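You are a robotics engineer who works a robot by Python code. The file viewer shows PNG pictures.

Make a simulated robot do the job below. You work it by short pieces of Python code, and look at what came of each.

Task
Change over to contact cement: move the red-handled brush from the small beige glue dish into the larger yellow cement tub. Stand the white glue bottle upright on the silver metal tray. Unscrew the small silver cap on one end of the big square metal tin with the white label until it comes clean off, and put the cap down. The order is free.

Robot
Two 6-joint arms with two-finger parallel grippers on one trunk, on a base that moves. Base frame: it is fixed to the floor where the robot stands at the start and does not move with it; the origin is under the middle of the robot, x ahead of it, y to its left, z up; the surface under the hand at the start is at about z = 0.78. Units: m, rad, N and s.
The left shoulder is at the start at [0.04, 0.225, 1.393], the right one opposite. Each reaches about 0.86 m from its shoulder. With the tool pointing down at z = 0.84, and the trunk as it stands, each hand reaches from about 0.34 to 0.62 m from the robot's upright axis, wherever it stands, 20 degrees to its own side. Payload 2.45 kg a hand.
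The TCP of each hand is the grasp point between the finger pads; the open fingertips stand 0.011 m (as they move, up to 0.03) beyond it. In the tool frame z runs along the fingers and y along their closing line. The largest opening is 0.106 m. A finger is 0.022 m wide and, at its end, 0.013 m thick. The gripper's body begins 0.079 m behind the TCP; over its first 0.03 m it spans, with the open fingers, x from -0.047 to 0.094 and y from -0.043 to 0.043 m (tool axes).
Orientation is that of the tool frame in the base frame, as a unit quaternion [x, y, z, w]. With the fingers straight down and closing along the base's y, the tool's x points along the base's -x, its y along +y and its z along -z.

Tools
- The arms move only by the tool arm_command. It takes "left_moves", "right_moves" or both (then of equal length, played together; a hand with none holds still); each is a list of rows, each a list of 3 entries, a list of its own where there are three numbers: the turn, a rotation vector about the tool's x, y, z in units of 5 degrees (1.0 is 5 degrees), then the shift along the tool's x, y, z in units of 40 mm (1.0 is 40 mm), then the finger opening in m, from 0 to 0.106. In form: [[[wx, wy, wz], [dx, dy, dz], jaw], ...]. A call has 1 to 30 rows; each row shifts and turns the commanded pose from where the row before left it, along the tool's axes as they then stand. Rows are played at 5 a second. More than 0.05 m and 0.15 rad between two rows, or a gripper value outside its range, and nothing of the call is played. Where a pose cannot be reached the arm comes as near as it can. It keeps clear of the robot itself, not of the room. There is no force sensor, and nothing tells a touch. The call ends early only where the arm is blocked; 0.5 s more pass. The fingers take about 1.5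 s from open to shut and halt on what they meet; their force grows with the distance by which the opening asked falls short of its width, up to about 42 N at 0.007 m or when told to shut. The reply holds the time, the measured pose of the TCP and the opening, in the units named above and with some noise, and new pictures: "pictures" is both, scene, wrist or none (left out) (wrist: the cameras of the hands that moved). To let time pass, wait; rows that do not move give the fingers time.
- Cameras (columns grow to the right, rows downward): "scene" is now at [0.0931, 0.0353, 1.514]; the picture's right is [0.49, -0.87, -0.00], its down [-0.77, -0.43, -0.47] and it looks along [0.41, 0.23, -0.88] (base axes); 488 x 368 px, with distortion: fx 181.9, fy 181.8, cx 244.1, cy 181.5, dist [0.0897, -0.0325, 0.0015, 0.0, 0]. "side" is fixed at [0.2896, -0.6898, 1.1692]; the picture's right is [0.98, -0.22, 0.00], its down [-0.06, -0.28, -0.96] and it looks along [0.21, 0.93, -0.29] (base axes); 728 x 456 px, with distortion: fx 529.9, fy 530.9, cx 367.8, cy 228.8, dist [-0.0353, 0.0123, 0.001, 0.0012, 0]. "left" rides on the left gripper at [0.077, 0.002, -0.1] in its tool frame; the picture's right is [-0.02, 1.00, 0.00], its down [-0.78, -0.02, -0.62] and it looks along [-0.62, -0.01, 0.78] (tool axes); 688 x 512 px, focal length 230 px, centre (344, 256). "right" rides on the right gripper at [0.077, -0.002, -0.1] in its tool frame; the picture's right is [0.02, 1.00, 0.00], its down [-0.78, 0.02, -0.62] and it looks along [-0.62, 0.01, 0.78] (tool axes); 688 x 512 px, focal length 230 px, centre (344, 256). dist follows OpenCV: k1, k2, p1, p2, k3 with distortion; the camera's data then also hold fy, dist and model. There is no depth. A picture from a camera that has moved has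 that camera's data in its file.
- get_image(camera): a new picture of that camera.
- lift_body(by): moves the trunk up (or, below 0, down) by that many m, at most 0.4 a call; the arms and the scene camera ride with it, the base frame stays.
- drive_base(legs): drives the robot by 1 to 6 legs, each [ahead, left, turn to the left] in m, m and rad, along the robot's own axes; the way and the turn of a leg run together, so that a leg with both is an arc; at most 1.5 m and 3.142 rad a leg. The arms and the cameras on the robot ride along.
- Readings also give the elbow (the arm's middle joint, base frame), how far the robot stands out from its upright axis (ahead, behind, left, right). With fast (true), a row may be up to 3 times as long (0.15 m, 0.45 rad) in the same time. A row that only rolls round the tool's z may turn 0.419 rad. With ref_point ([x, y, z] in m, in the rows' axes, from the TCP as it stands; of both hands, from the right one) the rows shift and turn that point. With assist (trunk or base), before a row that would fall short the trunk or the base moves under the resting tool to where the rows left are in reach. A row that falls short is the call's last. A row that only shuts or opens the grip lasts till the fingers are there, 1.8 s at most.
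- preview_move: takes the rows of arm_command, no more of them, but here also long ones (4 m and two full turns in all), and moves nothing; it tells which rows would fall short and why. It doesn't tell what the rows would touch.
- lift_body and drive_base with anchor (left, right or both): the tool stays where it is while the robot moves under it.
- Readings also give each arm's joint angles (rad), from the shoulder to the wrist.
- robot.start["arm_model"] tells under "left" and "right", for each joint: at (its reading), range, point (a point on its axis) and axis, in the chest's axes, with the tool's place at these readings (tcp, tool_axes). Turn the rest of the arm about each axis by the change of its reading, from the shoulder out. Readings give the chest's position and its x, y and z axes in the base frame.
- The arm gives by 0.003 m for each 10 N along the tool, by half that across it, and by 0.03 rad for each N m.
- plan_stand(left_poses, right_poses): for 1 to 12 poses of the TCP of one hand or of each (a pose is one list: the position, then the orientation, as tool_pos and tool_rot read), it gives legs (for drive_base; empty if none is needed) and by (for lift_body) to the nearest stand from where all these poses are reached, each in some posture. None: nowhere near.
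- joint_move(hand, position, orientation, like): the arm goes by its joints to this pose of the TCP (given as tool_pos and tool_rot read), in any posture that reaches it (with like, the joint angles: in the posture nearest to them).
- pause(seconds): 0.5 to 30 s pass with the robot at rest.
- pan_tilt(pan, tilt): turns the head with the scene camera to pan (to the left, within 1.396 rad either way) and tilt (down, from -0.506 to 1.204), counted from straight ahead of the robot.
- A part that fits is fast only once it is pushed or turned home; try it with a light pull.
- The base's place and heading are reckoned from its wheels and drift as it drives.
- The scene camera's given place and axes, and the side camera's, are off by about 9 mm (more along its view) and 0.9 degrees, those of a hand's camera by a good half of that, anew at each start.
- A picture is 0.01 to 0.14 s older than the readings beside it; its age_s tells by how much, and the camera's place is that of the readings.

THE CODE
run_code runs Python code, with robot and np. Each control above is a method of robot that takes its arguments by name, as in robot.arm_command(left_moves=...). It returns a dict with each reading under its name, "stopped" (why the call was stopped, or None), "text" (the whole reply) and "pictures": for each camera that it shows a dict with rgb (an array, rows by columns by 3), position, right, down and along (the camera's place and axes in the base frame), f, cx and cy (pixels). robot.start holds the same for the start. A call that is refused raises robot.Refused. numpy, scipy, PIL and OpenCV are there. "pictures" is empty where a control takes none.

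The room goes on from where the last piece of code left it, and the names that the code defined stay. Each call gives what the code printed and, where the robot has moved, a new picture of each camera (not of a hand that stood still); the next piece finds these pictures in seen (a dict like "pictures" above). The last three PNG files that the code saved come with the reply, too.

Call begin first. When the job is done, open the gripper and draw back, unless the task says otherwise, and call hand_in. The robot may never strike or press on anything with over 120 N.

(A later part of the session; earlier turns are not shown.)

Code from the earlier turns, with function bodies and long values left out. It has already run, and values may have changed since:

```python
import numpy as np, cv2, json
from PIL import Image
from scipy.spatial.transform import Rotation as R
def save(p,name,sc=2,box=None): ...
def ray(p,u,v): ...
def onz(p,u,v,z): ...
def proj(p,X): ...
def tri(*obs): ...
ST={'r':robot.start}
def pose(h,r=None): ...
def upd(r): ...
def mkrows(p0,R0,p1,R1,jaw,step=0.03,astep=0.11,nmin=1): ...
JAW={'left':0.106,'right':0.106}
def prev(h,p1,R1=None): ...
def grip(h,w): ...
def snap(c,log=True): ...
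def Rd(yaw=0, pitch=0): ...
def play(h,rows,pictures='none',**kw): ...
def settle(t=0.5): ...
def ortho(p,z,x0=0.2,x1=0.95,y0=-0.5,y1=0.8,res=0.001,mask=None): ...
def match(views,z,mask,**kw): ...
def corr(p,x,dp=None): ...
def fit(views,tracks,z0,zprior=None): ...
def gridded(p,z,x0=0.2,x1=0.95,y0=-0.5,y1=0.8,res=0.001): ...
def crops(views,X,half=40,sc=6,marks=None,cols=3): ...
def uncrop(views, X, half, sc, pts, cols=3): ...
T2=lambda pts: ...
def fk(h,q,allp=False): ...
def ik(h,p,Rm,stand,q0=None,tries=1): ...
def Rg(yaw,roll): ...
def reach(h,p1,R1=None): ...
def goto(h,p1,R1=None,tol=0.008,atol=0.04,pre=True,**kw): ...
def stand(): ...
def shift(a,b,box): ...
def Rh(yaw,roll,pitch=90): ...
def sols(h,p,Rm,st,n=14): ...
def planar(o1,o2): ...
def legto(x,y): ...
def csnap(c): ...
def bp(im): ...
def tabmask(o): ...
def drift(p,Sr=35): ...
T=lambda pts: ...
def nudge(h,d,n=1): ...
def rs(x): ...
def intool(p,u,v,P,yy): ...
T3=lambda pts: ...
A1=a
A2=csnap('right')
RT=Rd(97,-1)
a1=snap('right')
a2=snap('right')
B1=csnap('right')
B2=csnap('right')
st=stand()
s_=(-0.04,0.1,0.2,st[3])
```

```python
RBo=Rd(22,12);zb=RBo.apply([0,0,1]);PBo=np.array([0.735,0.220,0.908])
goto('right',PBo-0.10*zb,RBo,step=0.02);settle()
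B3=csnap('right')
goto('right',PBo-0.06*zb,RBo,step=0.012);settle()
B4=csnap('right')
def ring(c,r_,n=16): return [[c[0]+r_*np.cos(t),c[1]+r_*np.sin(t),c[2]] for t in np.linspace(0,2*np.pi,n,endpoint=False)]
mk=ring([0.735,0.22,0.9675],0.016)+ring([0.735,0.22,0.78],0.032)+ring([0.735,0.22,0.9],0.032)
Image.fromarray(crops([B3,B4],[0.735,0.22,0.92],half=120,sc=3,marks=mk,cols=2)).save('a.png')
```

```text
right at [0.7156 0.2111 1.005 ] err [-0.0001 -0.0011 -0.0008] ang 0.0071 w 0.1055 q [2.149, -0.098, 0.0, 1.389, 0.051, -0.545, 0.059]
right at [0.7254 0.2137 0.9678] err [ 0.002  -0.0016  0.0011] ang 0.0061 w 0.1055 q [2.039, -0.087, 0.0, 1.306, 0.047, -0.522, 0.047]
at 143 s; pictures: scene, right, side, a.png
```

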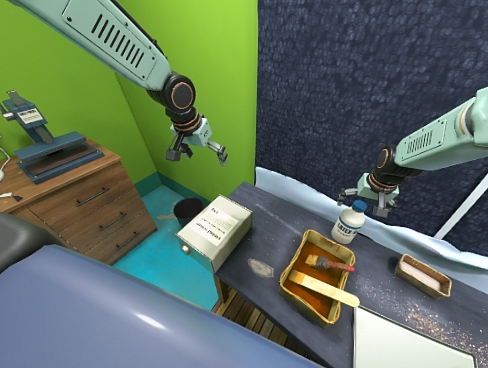

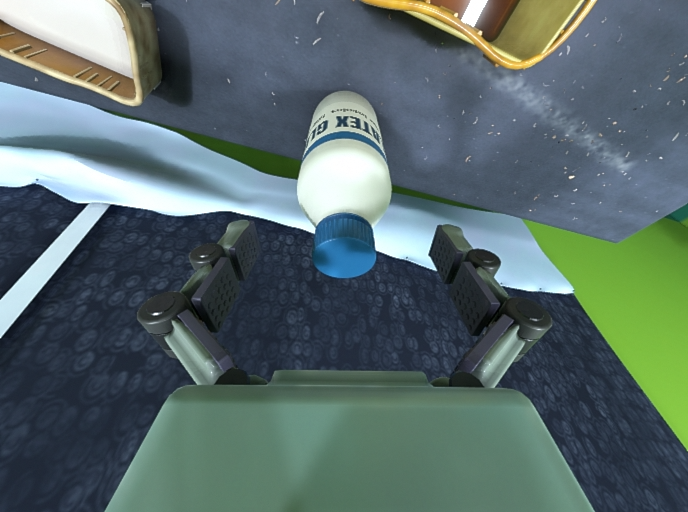

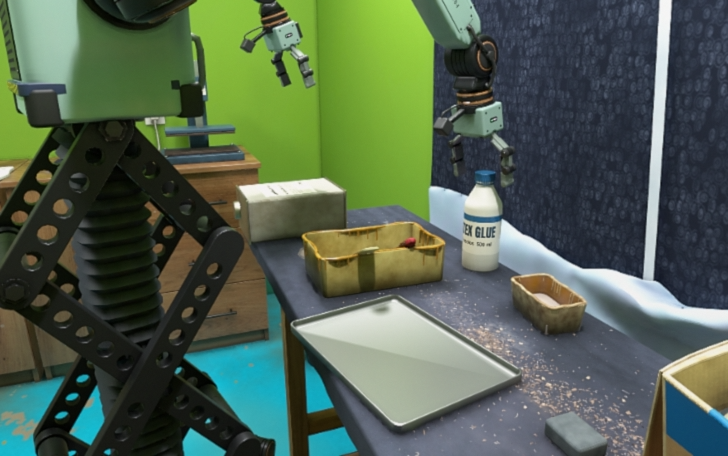

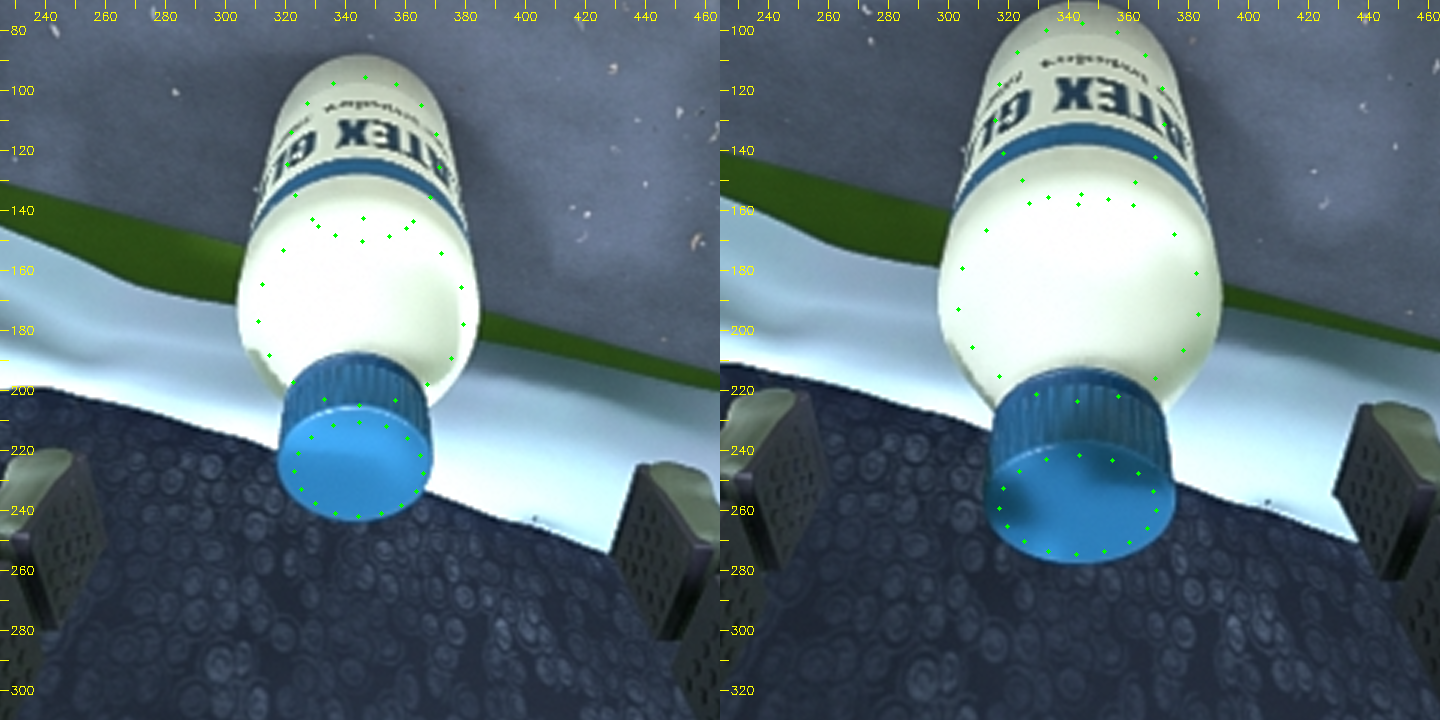

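```python
PBo=np.array([0.733,0.2185,0.908])
goto('right',PBo,RBo,step=0.01);settle()
b0=snap('side');B5=csnap('right')
grip('right',0.08);grip('right',0.055);settle()
PG=pose('right');print(PG[0],ST['r']['right_gripper_width'])
b1=snap('side');B6=csnap('right')
assert ST['r']['right_gripper_width']>0.06
nudge('right',[0,0,0.03],5);settle()
b2=snap('side');B7=csnap('right')
save(np.hstack([i['rgb'][110:290,430:540] for i in (b0,b1,b2)]),'a.png',4)
save(np.hstack([i['rgb'][80:400,220:470] for i in (B5,B6,B7)]),'b.png',2)
```

```text
right at [0.734  0.2201 0.9084] err [0.001  0.0016 0.0004] ang 0.0112 w 0.1055 q [1.861, -0.086, 0.0, 1.147, 0.007, -0.511, 0.089]
right width 0.0797
right width 0.0698
[0.7322 0.2197 0.9086] 0.0698
right [0.7307 0.2185 0.9386] 0.0698
at 150 s; pictures: scene, right, side, a.png, b.png
```

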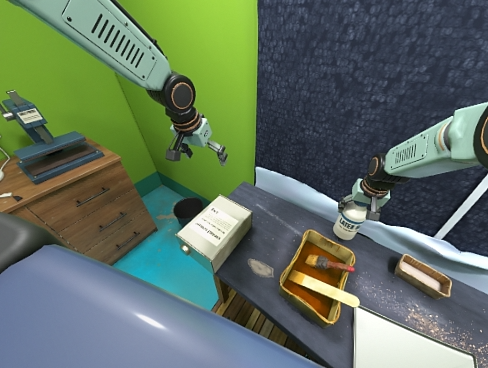

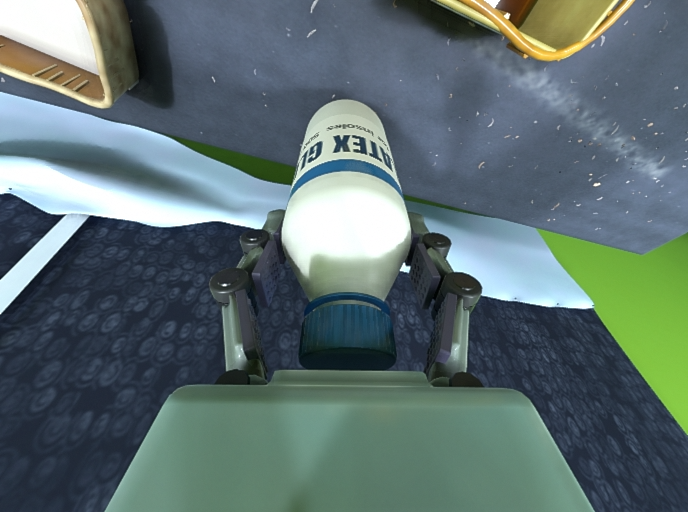

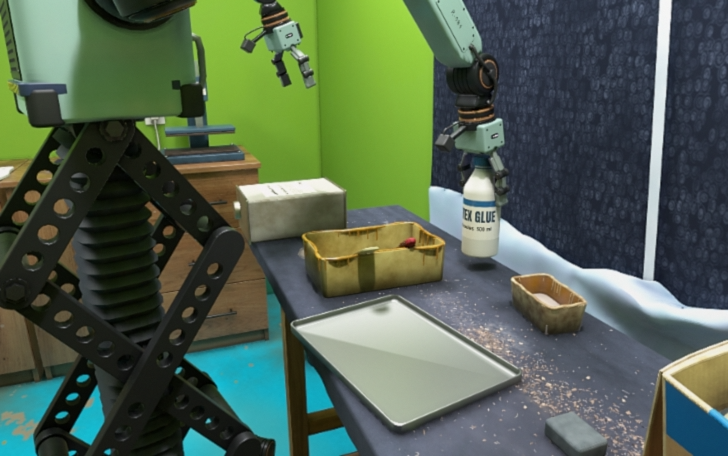

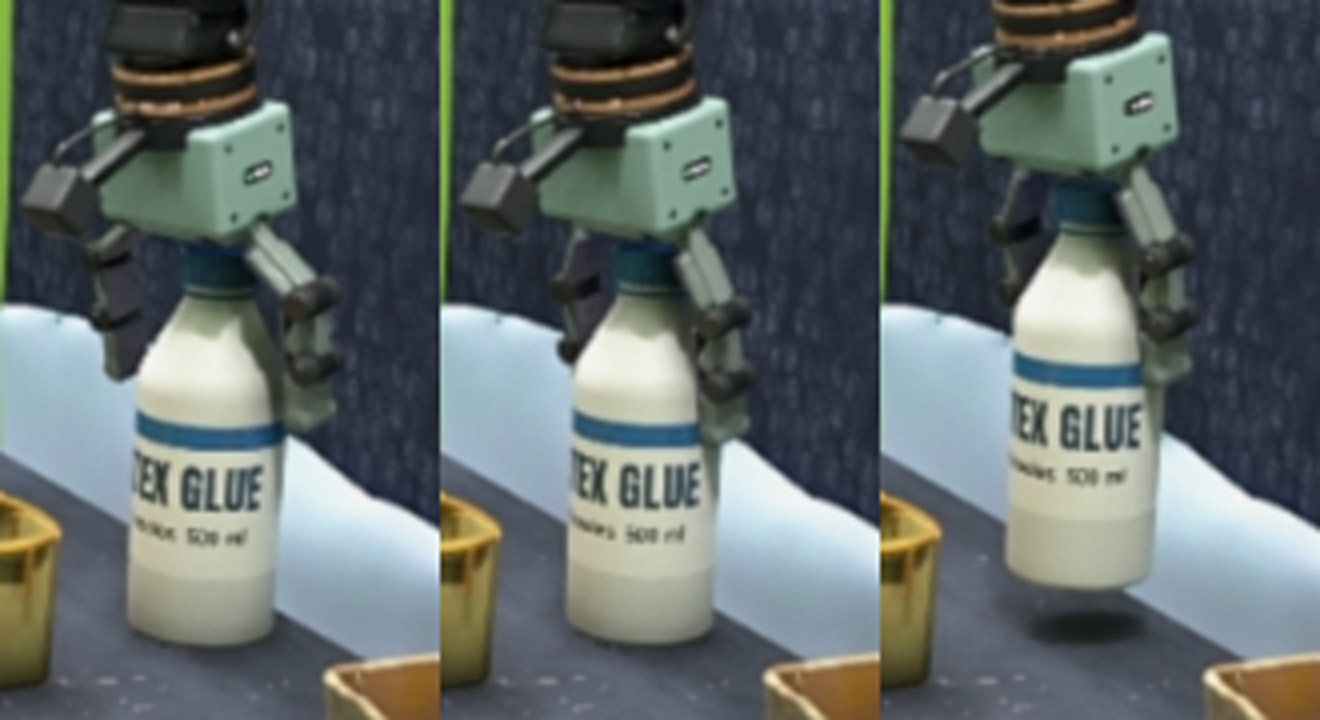

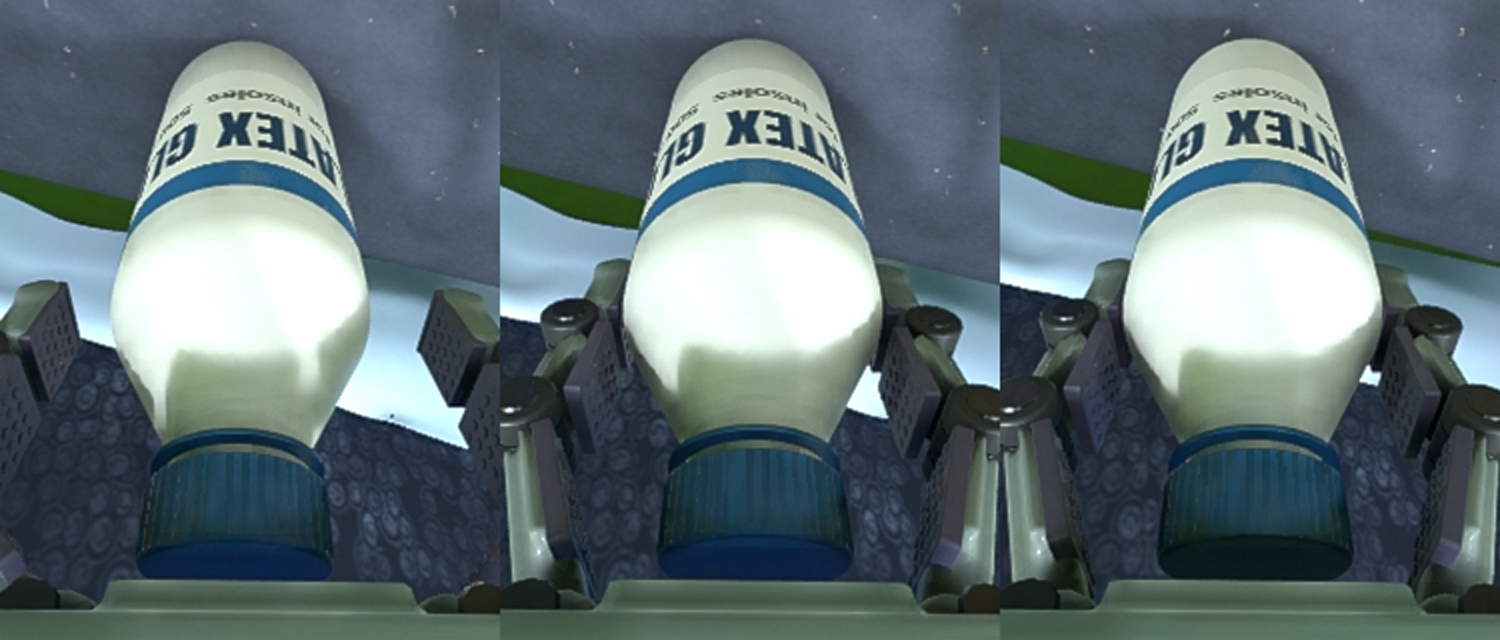

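```python
goto('right',[0.72,0.21,1.035],RBo,step=0.015)
goto('right',[0.64,0.08,1.035],RBo,step=0.02)
r=upd(robot.drive_base(legs=[legto(-0.04,0.1),[0,0,-0.19]]));print(stand(),pose('right')[0],pose('left')[0],r['right_gripper_width'])
settle();B8=csnap('right');drift(B8)
Image.fromarray(gridded(B8,0.79,x0=0.25,x1=0.8,y0=-0.35,y1=0.3)).save('a.png')
```

```text
right at [0.721  0.2101 1.0337] err [ 0.001   0.0001 -0.0013] ang 0.0062 w 0.0698 q [2.196, -0.084, 0.0, 1.375, 0.061, -0.609, 0.03]
right at [0.6396 0.0789 1.0358] err [-0.0004 -0.0011  0.0008] ang 0.0049 w 0.0698 q [2.466, 0.229, 0.0, 1.941, -0.45, -0.333, 0.253]
(-0.0358, 0.0984, np.float64(0.204122663345923), -0.11700000000000021) [ 0.5025 -0.0757  1.0335] [0.3885 0.4909 1.1294] 0.0698
n 158 / 160 scale 0.9989 rot -0.28 deg at [0.6182 0.1277] shift [ 0.0027 -0.0014]
at 159 s; pictures: scene, right, left, side, a.png
```

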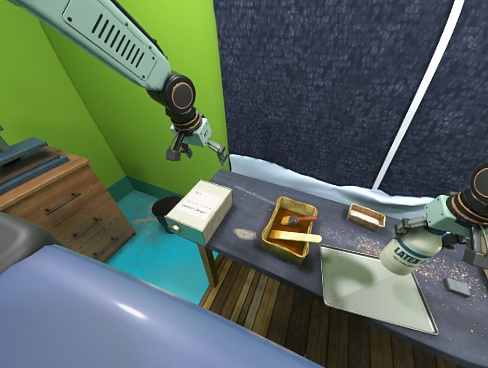

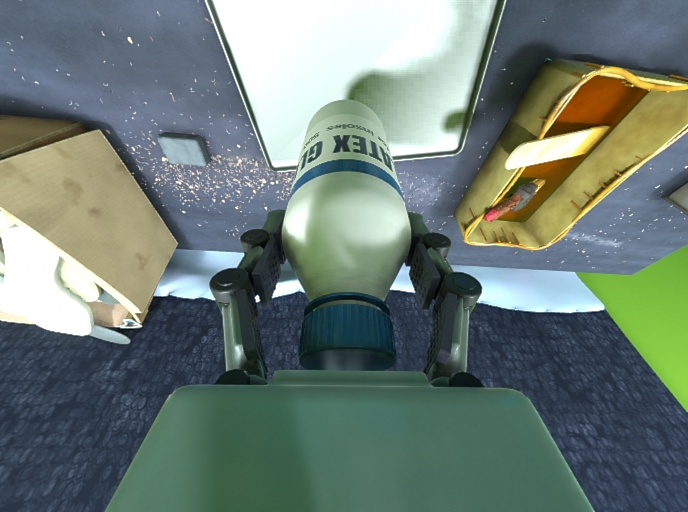

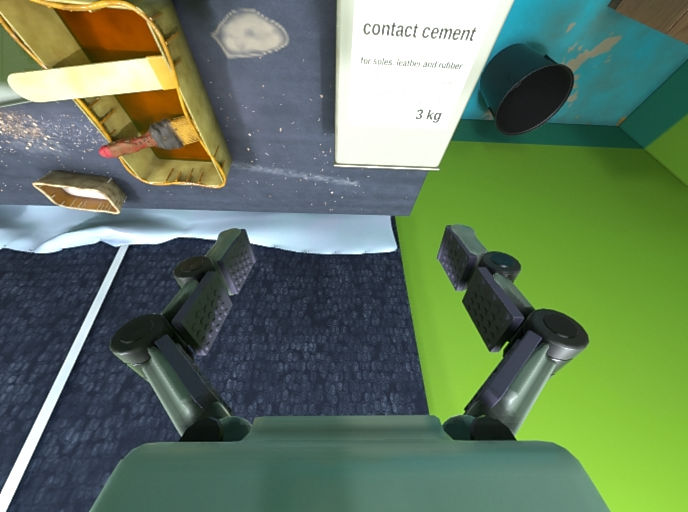

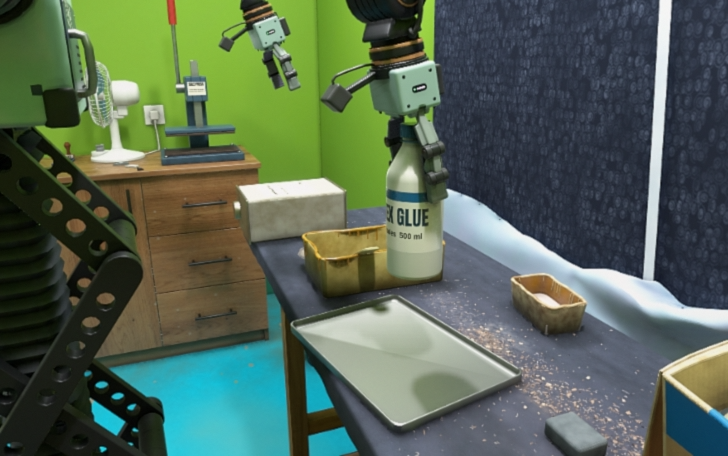

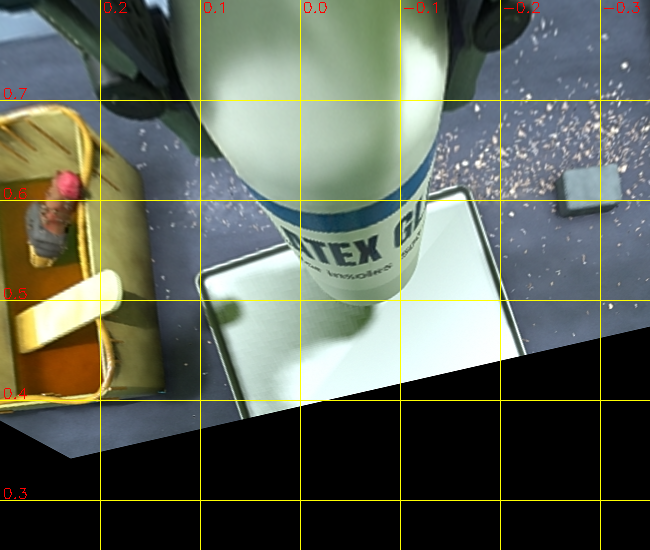

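```python
RP=R.from_euler('z',-11,degrees=True)*PG[1]
goto('right',[0.484,-0.062,0.97],RP,step=0.015)
goto('right',[0.484,-0.062,0.922],RP,step=0.008);settle()
goto('right',[0.484,-0.062,0.916],RP,step=0.003);settle()
ims=[snap('side')]
for k in range(3):
    nudge('right',[0,0,-0.002]);ims.append(snap('side'))
    if pose('right')[0][2]<0.9105:break
save(np.hstack([i['rgb'][280:380,360:450] for i in ims]),'a.png',4)
print((pose('right')[1]*RP.inv()).as_rotvec())
```

```text
right at [ 0.4824 -0.0629  0.9704] err [-0.0016 -0.0009  0.0004] ang 0.004 w 0.0698 q [2.307, 0.157, 0.0, 1.962, -0.616, -0.159, 0.49]
right at [ 0.4846 -0.0617  0.9215] err [ 0.0006  0.0003 -0.0005] ang 0.004 w 0.0698 q [2.166, 0.143, 0.0, 1.899, -0.894, -0.086, 0.777]
right at [ 0.482  -0.0618  0.9176] err [-0.002   0.0002  0.0016] ang 0.005 w 0.0698 q [2.154, 0.136, 0.0, 1.902, -1.075, -0.079, 0.962]
right [ 0.4831 -0.061   0.9155] 0.0698
right [ 0.4835 -0.0611  0.9141] 0.0698
right [ 0.4841 -0.061   0.9127] 0.0698
[-0.0024  0.0012  0.0009]
at 166 s; pictures: scene, right, side, a.png
```

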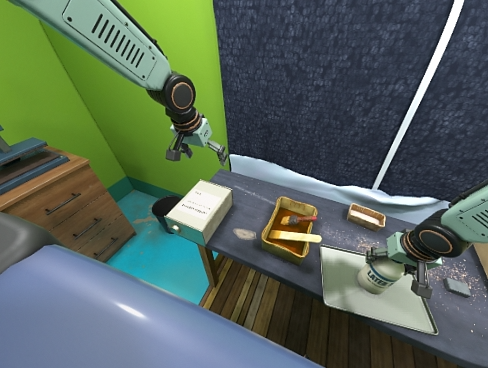

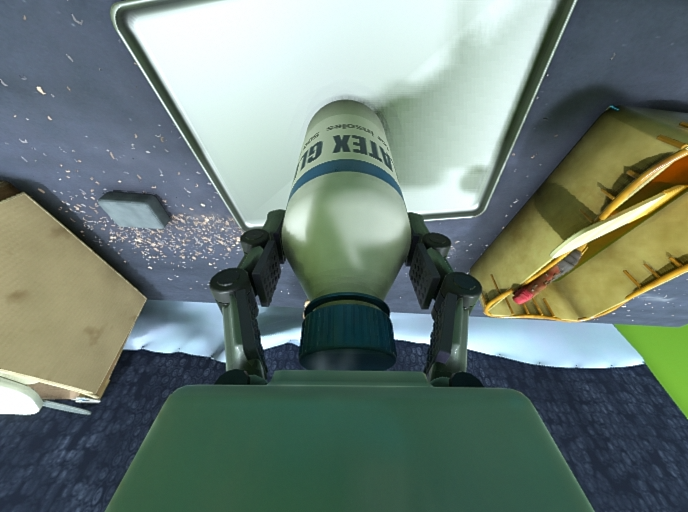

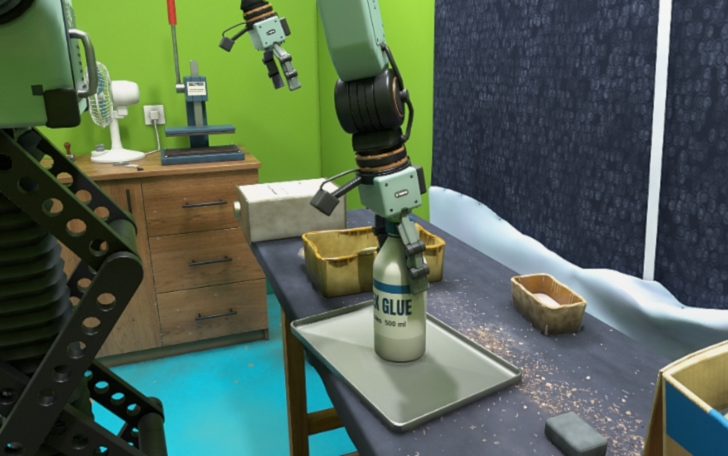

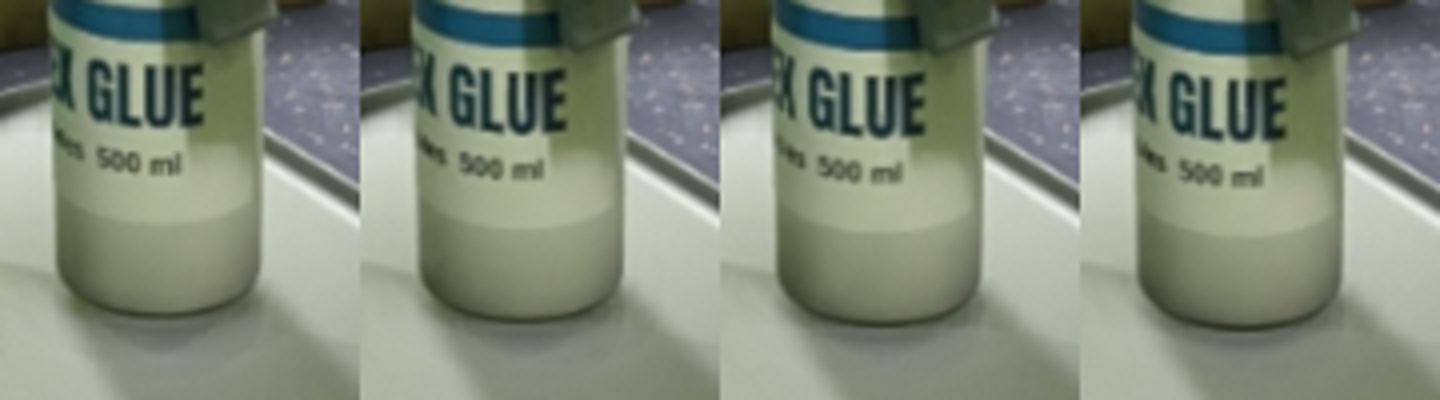

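```python
for k in range(3):
    z0=pose('right')[0][2];nudge('right',[0,0,-0.0015])
    if z0-pose('right')[0][2]<0.0006 or pose('right')[0][2]<0.9095:break
b0=snap('side')
grip('right',0.076);settle();b1=snap('side')
grip('right',0.106);settle();b2=snap('side')
save(np.hstack([i['rgb'][200:380,350:450] for i in (b0,b1,b2)]),'a.png',4);print(pose('right')[0])
```

```text
right [ 0.484  -0.061   0.9127] 0.0698
right width 0.0756
right width 0.1056
[ 0.4834 -0.0612  0.9091]
at 170 s; pictures: scene, right, side, a.png
```

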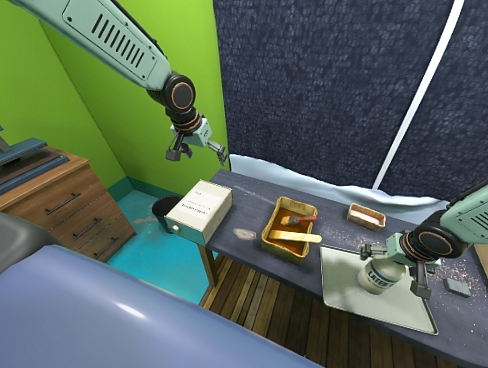

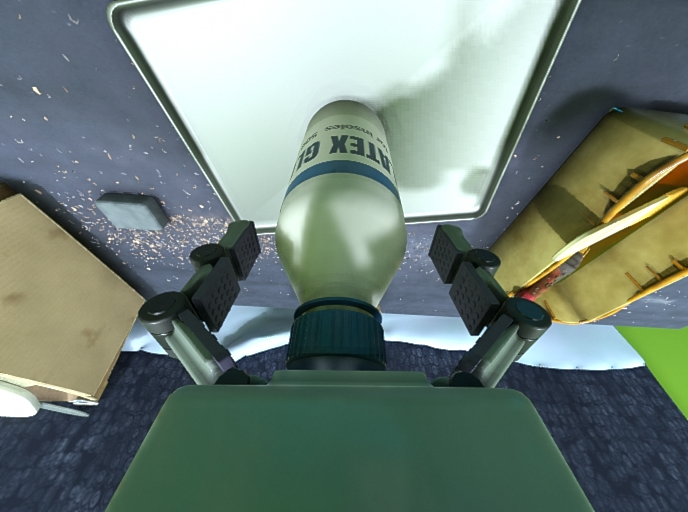

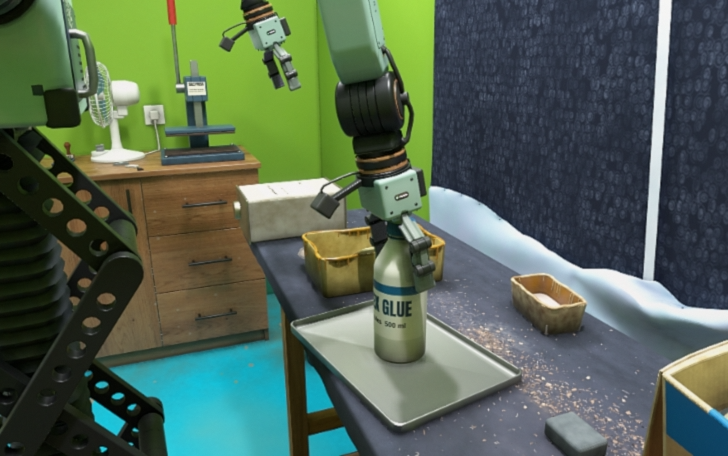

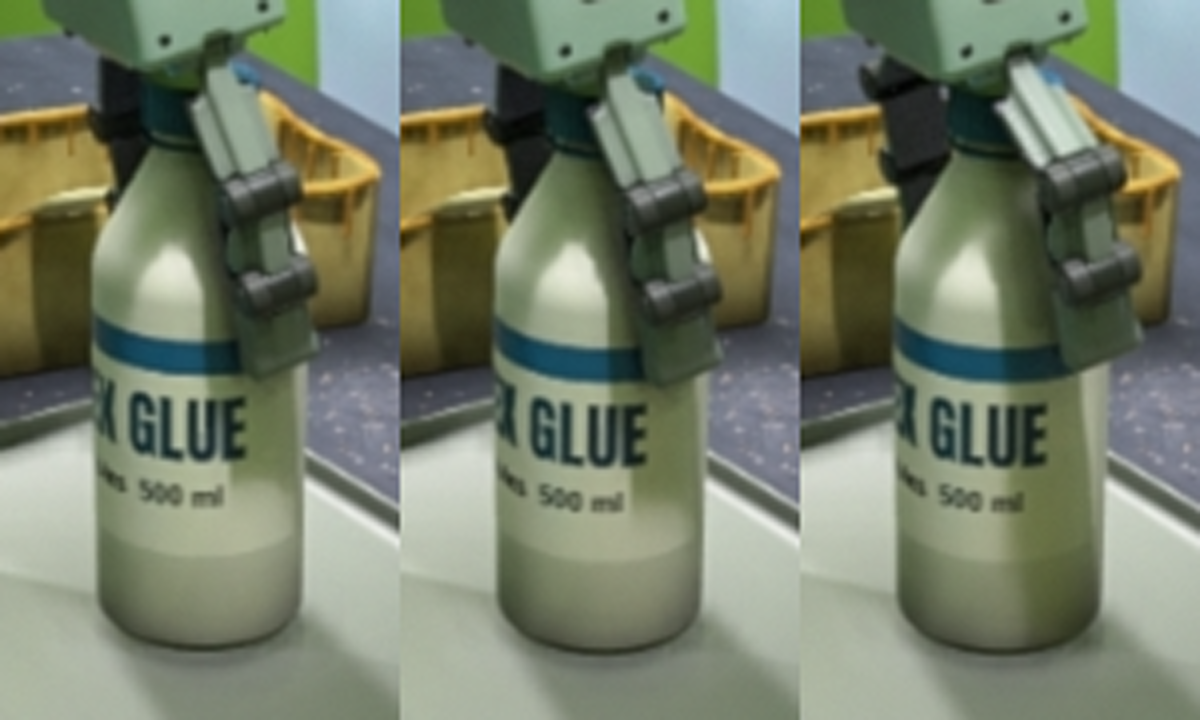

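```python
goto('right',[0.478,-0.063,0.97],RP,step=0.012)
goto('right',[0.48,-0.065,1.08],RP,step=0.025)
goto('right',[0.50,-0.15,1.10],Rd(80,0))
for yaw in (130,165):
    if reach('right',[0.5,-0.18,1.1],Rd(yaw,0)): goto('right',[0.5,-0.18,1.1],Rd(yaw,0))
settle();a=csnap('right');save(a,'a.png',2)
Image.fromarray(gridded(a,0.0,x0=-1.4,x1=0.6,y0=-1.2,y1=1.4,res=0.002)).save('b.png')
```

```text
right at [ 0.4777 -0.064   0.9691] err [-0.0003 -0.001  -0.0009] ang 0.0054 w 0.1056 q [2.313, 0.154, 0.0, 1.979, -0.698, -0.154, 0.574]
right at [ 0.4804 -0.0632  1.0809] err [0.0004 0.0018 0.0009] ang 0.0101 w 0.1056 q [2.609, 0.168, 0.0, 2.019, -0.382, -0.391, 0.264]
right at [ 0.5    -0.149   1.1009] err [0.     0.001  0.0009] ang 0.0091 w 0.1056 q [2.566, 0.44, 0.0, 1.73, -0.492, -0.86, -1.107]
right at [ 0.5004 -0.1823  1.0984] err [ 0.0004 -0.0023 -0.0016] ang 0.0046 w 0.1056 q [2.592, 0.553, 0.0, 1.728, -0.614, -0.887, -1.96]
right at [ 0.4992 -0.1802  1.1015] err [-0.0008 -0.0002  0.0015] ang 0.003 w 0.1056 q [2.597, 0.548, 0.0, 1.731, -0.609, -0.89, -2.569]
at 180 s; pictures: scene, right, side, a.png, b.png
```

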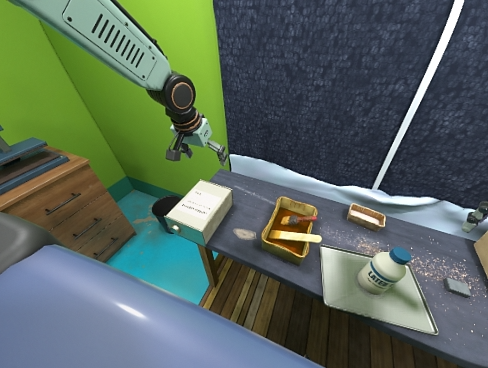

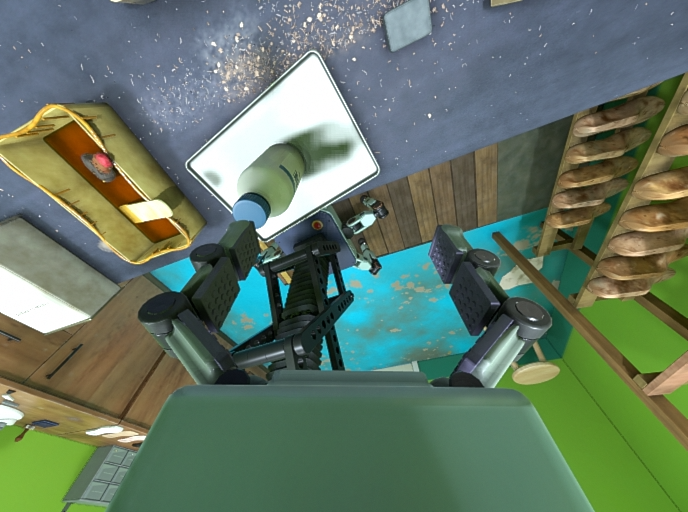

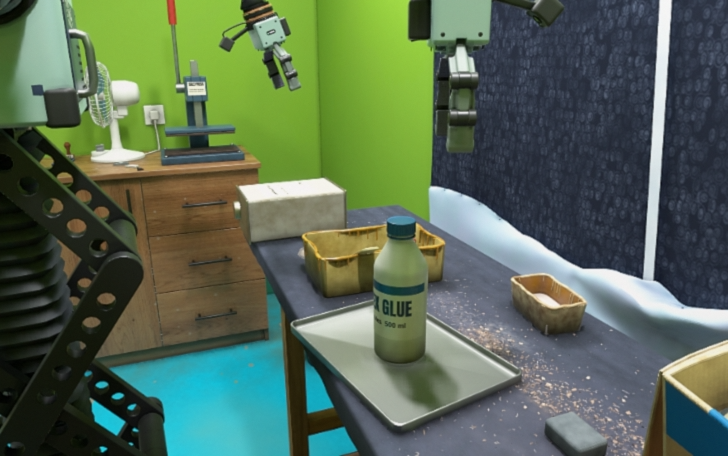

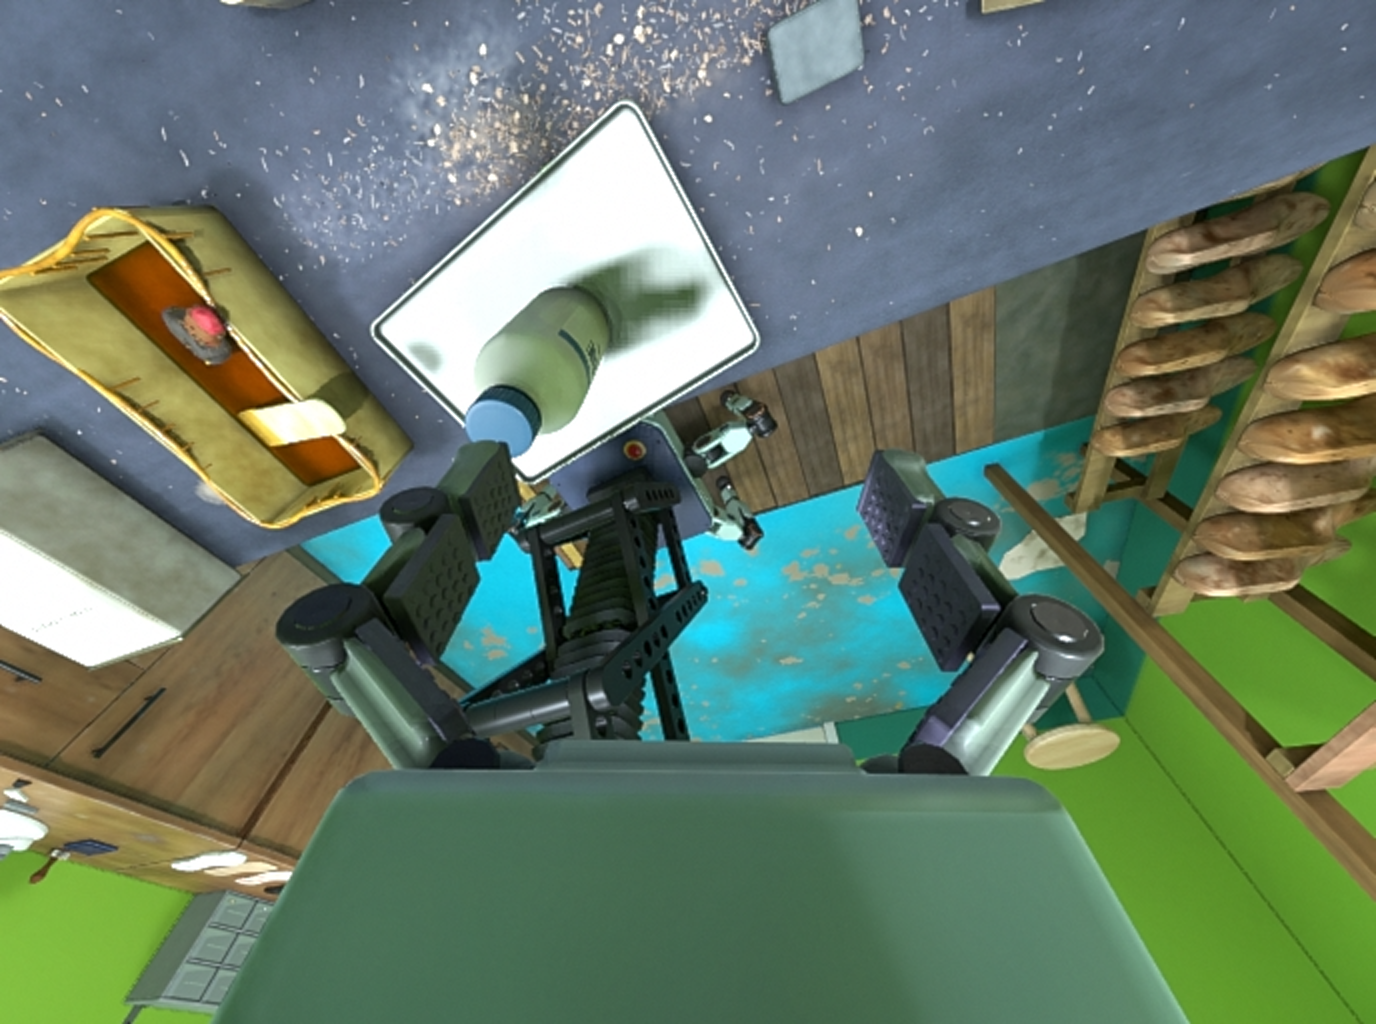

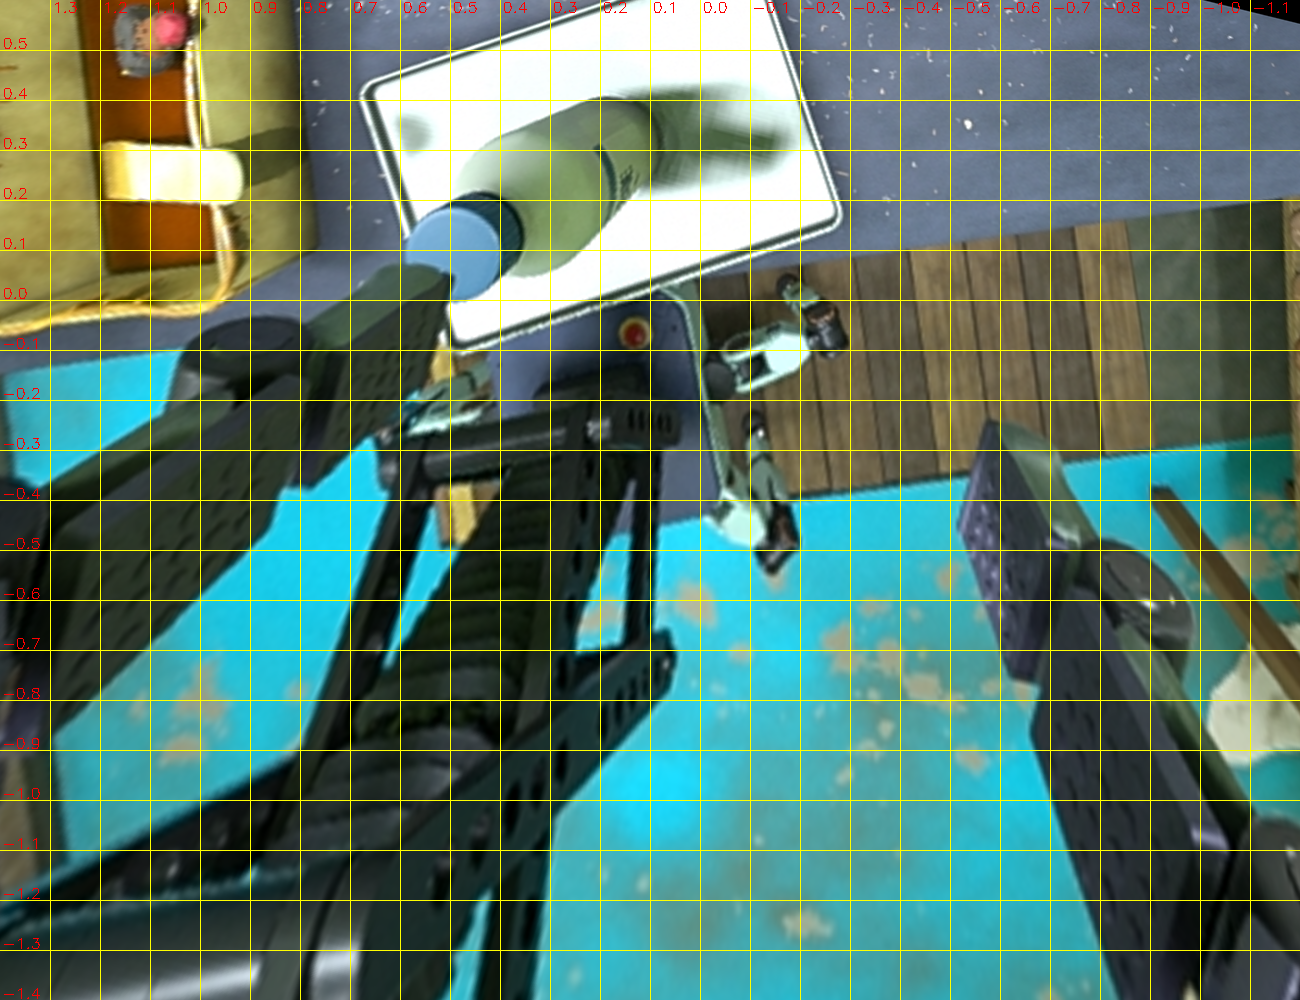

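```python
goto('right',[0.5,-0.16,1.12],Rd(12,0),astep=0.14)
r=upd(robot.drive_base(legs=[legto(-0.47,0.27),[0,0,-0.07]]));print(stand(),pose('right')[0],pose('left')[0])
r=upd(robot.pan_tilt(pan=0.25,tilt=0.6))
st=stand()
for dz in (st[3],-0.2,-0.28):
    for p in ([0.232,0.587,0.835],[0.13,0.574,0.835]):
        print(dz,p,sols('left',p,Rh(7.5,0),st[:3]+(dz,),4))
```

```text
right at [ 0.4998 -0.1608  1.1191] err [-0.0002 -0.0008 -0.0009] ang 0.0054 w 0.1056 q [2.613, 0.471, 0.0, 1.724, -0.518, -0.909, 0.079]
(-0.4708, 0.2675, np.float64(0.1309787285817338), -0.11740000000000017) [ 0.0489 -0.0291  1.1185] [-0.0174  0.6288  1.1289]
-0.11720000000000019 [0.232, 0.587, 0.835] []
-0.11720000000000019 [0.13, 0.574, 0.835] [array([ 1.2381,  0.0007,  0.    ,  1.0707, -0.0007,  1.4033,  0.0002])]
-0.2 [0.232, 0.587, 0.835] [array([ 1.3853, -0.0002,  0.    ,  0.9191,  0.0001,  1.1044, -0.0002])]
-0.2 [0.13, 0.574, 0.835] [array([ 1.5216,  0.0008,  0.    ,  1.4377, -0.0009,  1.4868,  0.0001])]
-0.28 [0.232, 0.587, 0.835] [array([ 1.6567, -0.0002,  0.    ,  1.2364,  0.0001,  1.1504, -0.0001])]
-0.28 [0.13, 0.574, 0.835] [array([ 1.7681,  0.001 ,  0.    ,  1.6888, -0.0011,  1.4914, -0.0002])]
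at 193 s; pictures: scene, right, left, side
```

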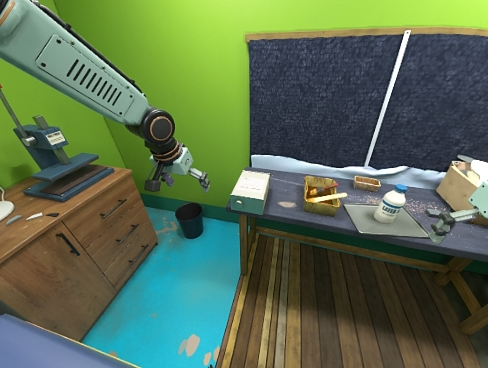

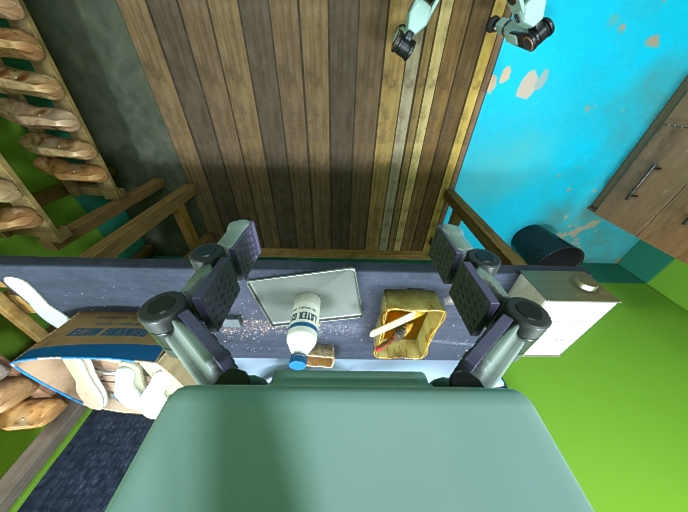

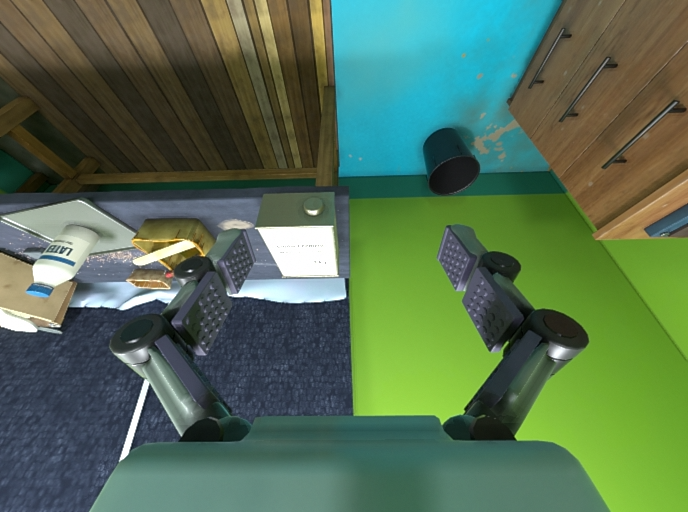

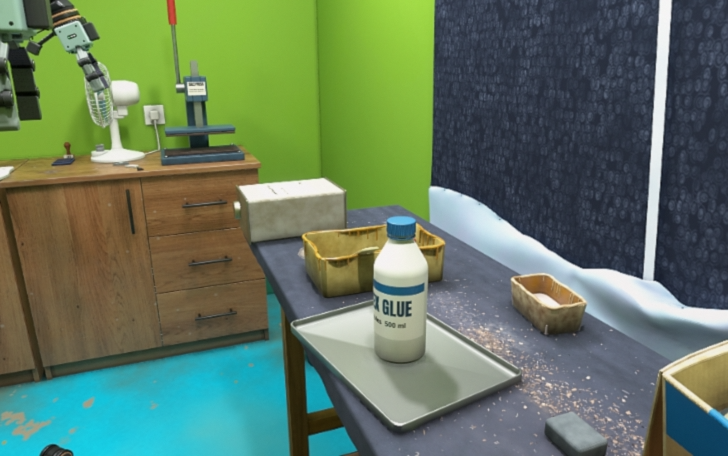

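```python
r=upd(robot.lift_body(by=-0.16));print(stand(),pose('right')[0],pose('left')[0])
n=np.array([np.cos(np.radians(7.5)),np.sin(np.radians(7.5)),0]);tt=np.array([-n[1],n[0],0])
C0=np.array([0.232,0.587,0.835])
goto('left',C0-0.22*n+[0,0,0.12],Rd(7.5,15))
goto('left',C0-0.16*n+[0,0,0.08],Rd(7.5,45));settle();W=[csnap('left')]
goto('left',C0-0.10*n,Rh(7.5,0));settle();W.append(csnap('left'))
save(W[-1],'a.png',2)
```

```text
(-0.4722, 0.2669, np.float64(0.1308665304222544), -0.2746000000000002) [ 0.0492 -0.0318  0.961 ] [-0.0183  0.6286  0.9708]
left at [0.0144 0.5589 0.9528] err [ 0.0005  0.0006 -0.0022] ang 0.0038 w 0.106 q [2.599, 0.003, 0.0, 1.878, -0.01, -0.461, 0.003]
left at [0.0743 0.5644 0.9162] err [ 0.0009 -0.0017  0.0012] ang 0.0041 w 0.106 q [2.44, 0.002, 0.0, 2.028, -0.005, 0.372, 0.005]
left at [0.132  0.574  0.8351] err [-0.0009  0.0001  0.0001] ang 0.0043 w 0.106 q [1.749, 0.003, 0.0, 1.665, -0.003, 1.491, 0.0]
at 202 s; pictures: scene, right, left, side, a.png
```

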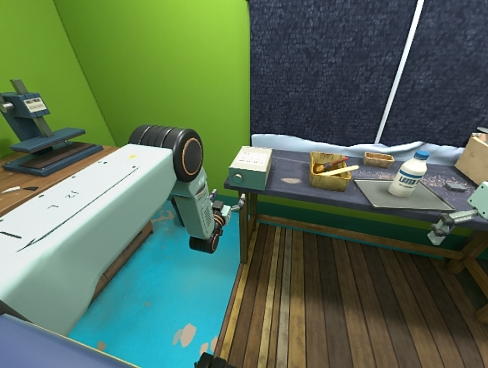

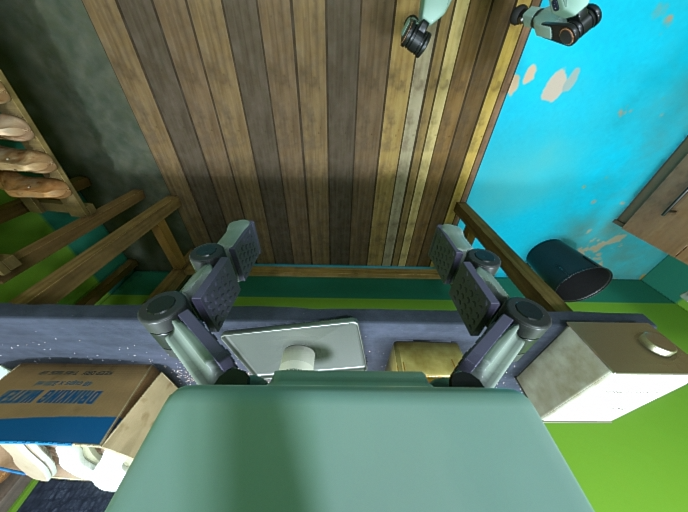

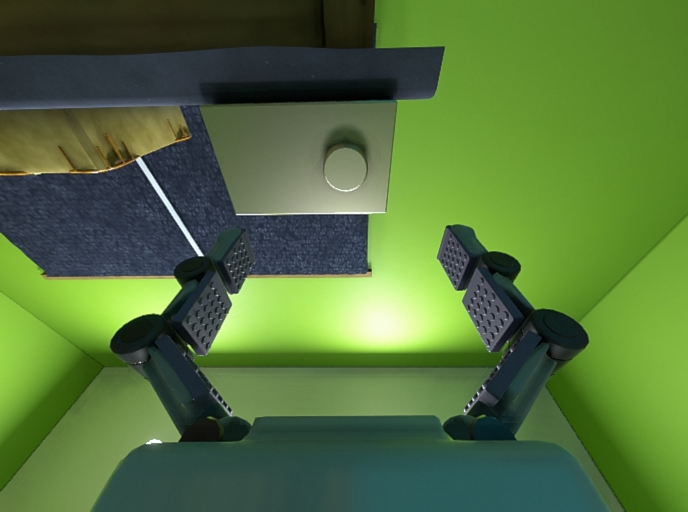

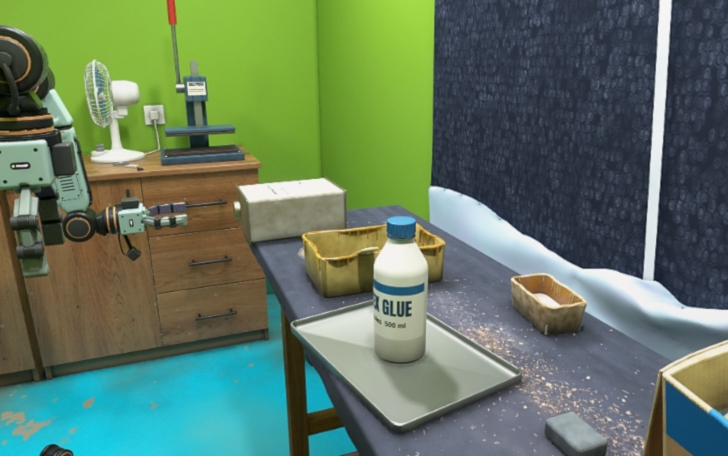

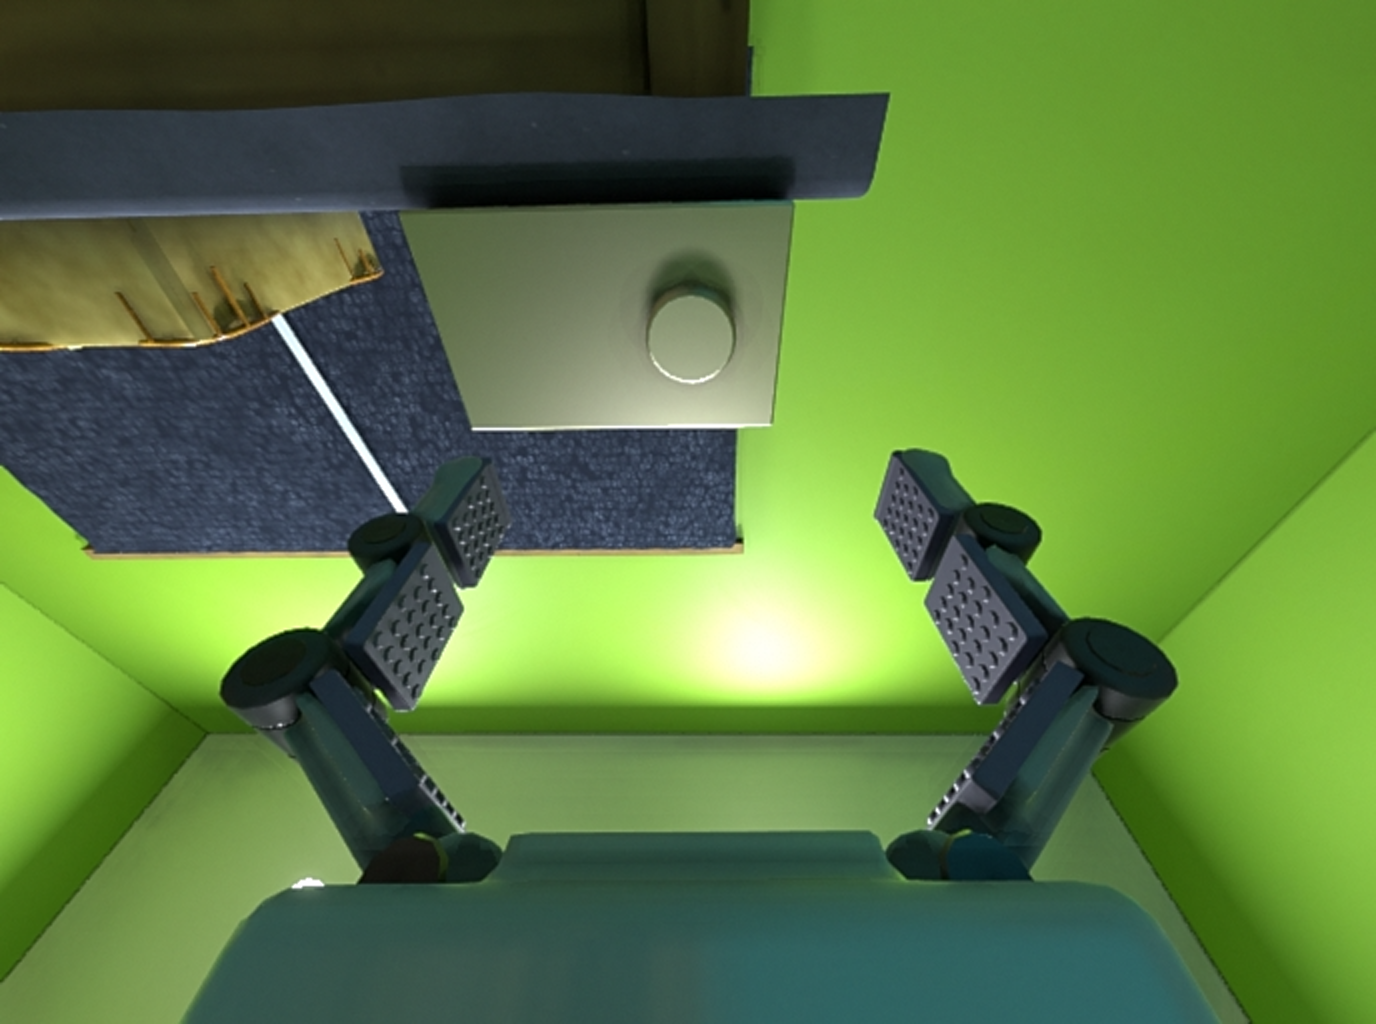

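```python
def roll(h,deg,dz=0.0,per=12.0):
    nn=int(np.ceil(abs(deg)/per))
    return play(h,[[[0,0,deg/nn/5],[0,0,dz/nn/0.04],JAW[h]]]*nn)
goto('left',C0-0.05*n,Rh(7.5,0),jaw=0.07,step=0.015);settle()
W=[];ROLLS=[]
for d,ro in [(-75,-75),(-75,-150),(150,0),(75,75),(75,150)]:
    roll('left',d,per=18);settle();W.append(csnap('left'));ROLLS.append(ro);print(pose('left')[0],pose('left')[1].apply([0,0,1]),ST['r']['left_joint angles'])
save(np.vstack([np.hstack([w['rgb'][0:400,100:600] for w in W[:3]]),np.hstack([w['rgb'][0:400,100:600] for w in W[3:]+[W[0]]])]),'a.png',1)
Image.fromarray(crops(W,C0+0.02*n,half=50,sc=5)).save('b.png')
```

```text
left at [0.1838 0.5816 0.8353] err [0.0014 0.0011 0.0003] ang 0.0029 w 0.0697 q [1.707, 0.003, 0.0, 1.457, -0.003, 1.325, 0.0]
[0.1839 0.5816 0.8354] [ 0.9914  0.131  -0.0008] [1.71, 0.003, 0.0, 1.459, -0.003, 1.318, 1.306]
[0.1837 0.5826 0.8359] [0.991  0.1342 0.0012] [1.71, 0.005, 0.0, 1.459, -0.005, 1.321, 2.615]
[0.1834 0.5826 0.8356] [0.9915 0.1298 0.0016] [1.709, 0.005, 0.0, 1.459, -0.003, 1.323, -0.002]
[0.1833 0.5822 0.8362] [ 0.991   0.1338 -0.0003] [1.712, 0.003, 0.0, 1.463, -0.002, 1.321, -1.311]
[0.1829 0.5813 0.8351] [ 0.9908  0.1351 -0.0026] [1.71, 0.003, 0.0, 1.461, 0.0, 1.318, -2.618]
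at 215 s; pictures: scene, left, side, a.png, b.png
```

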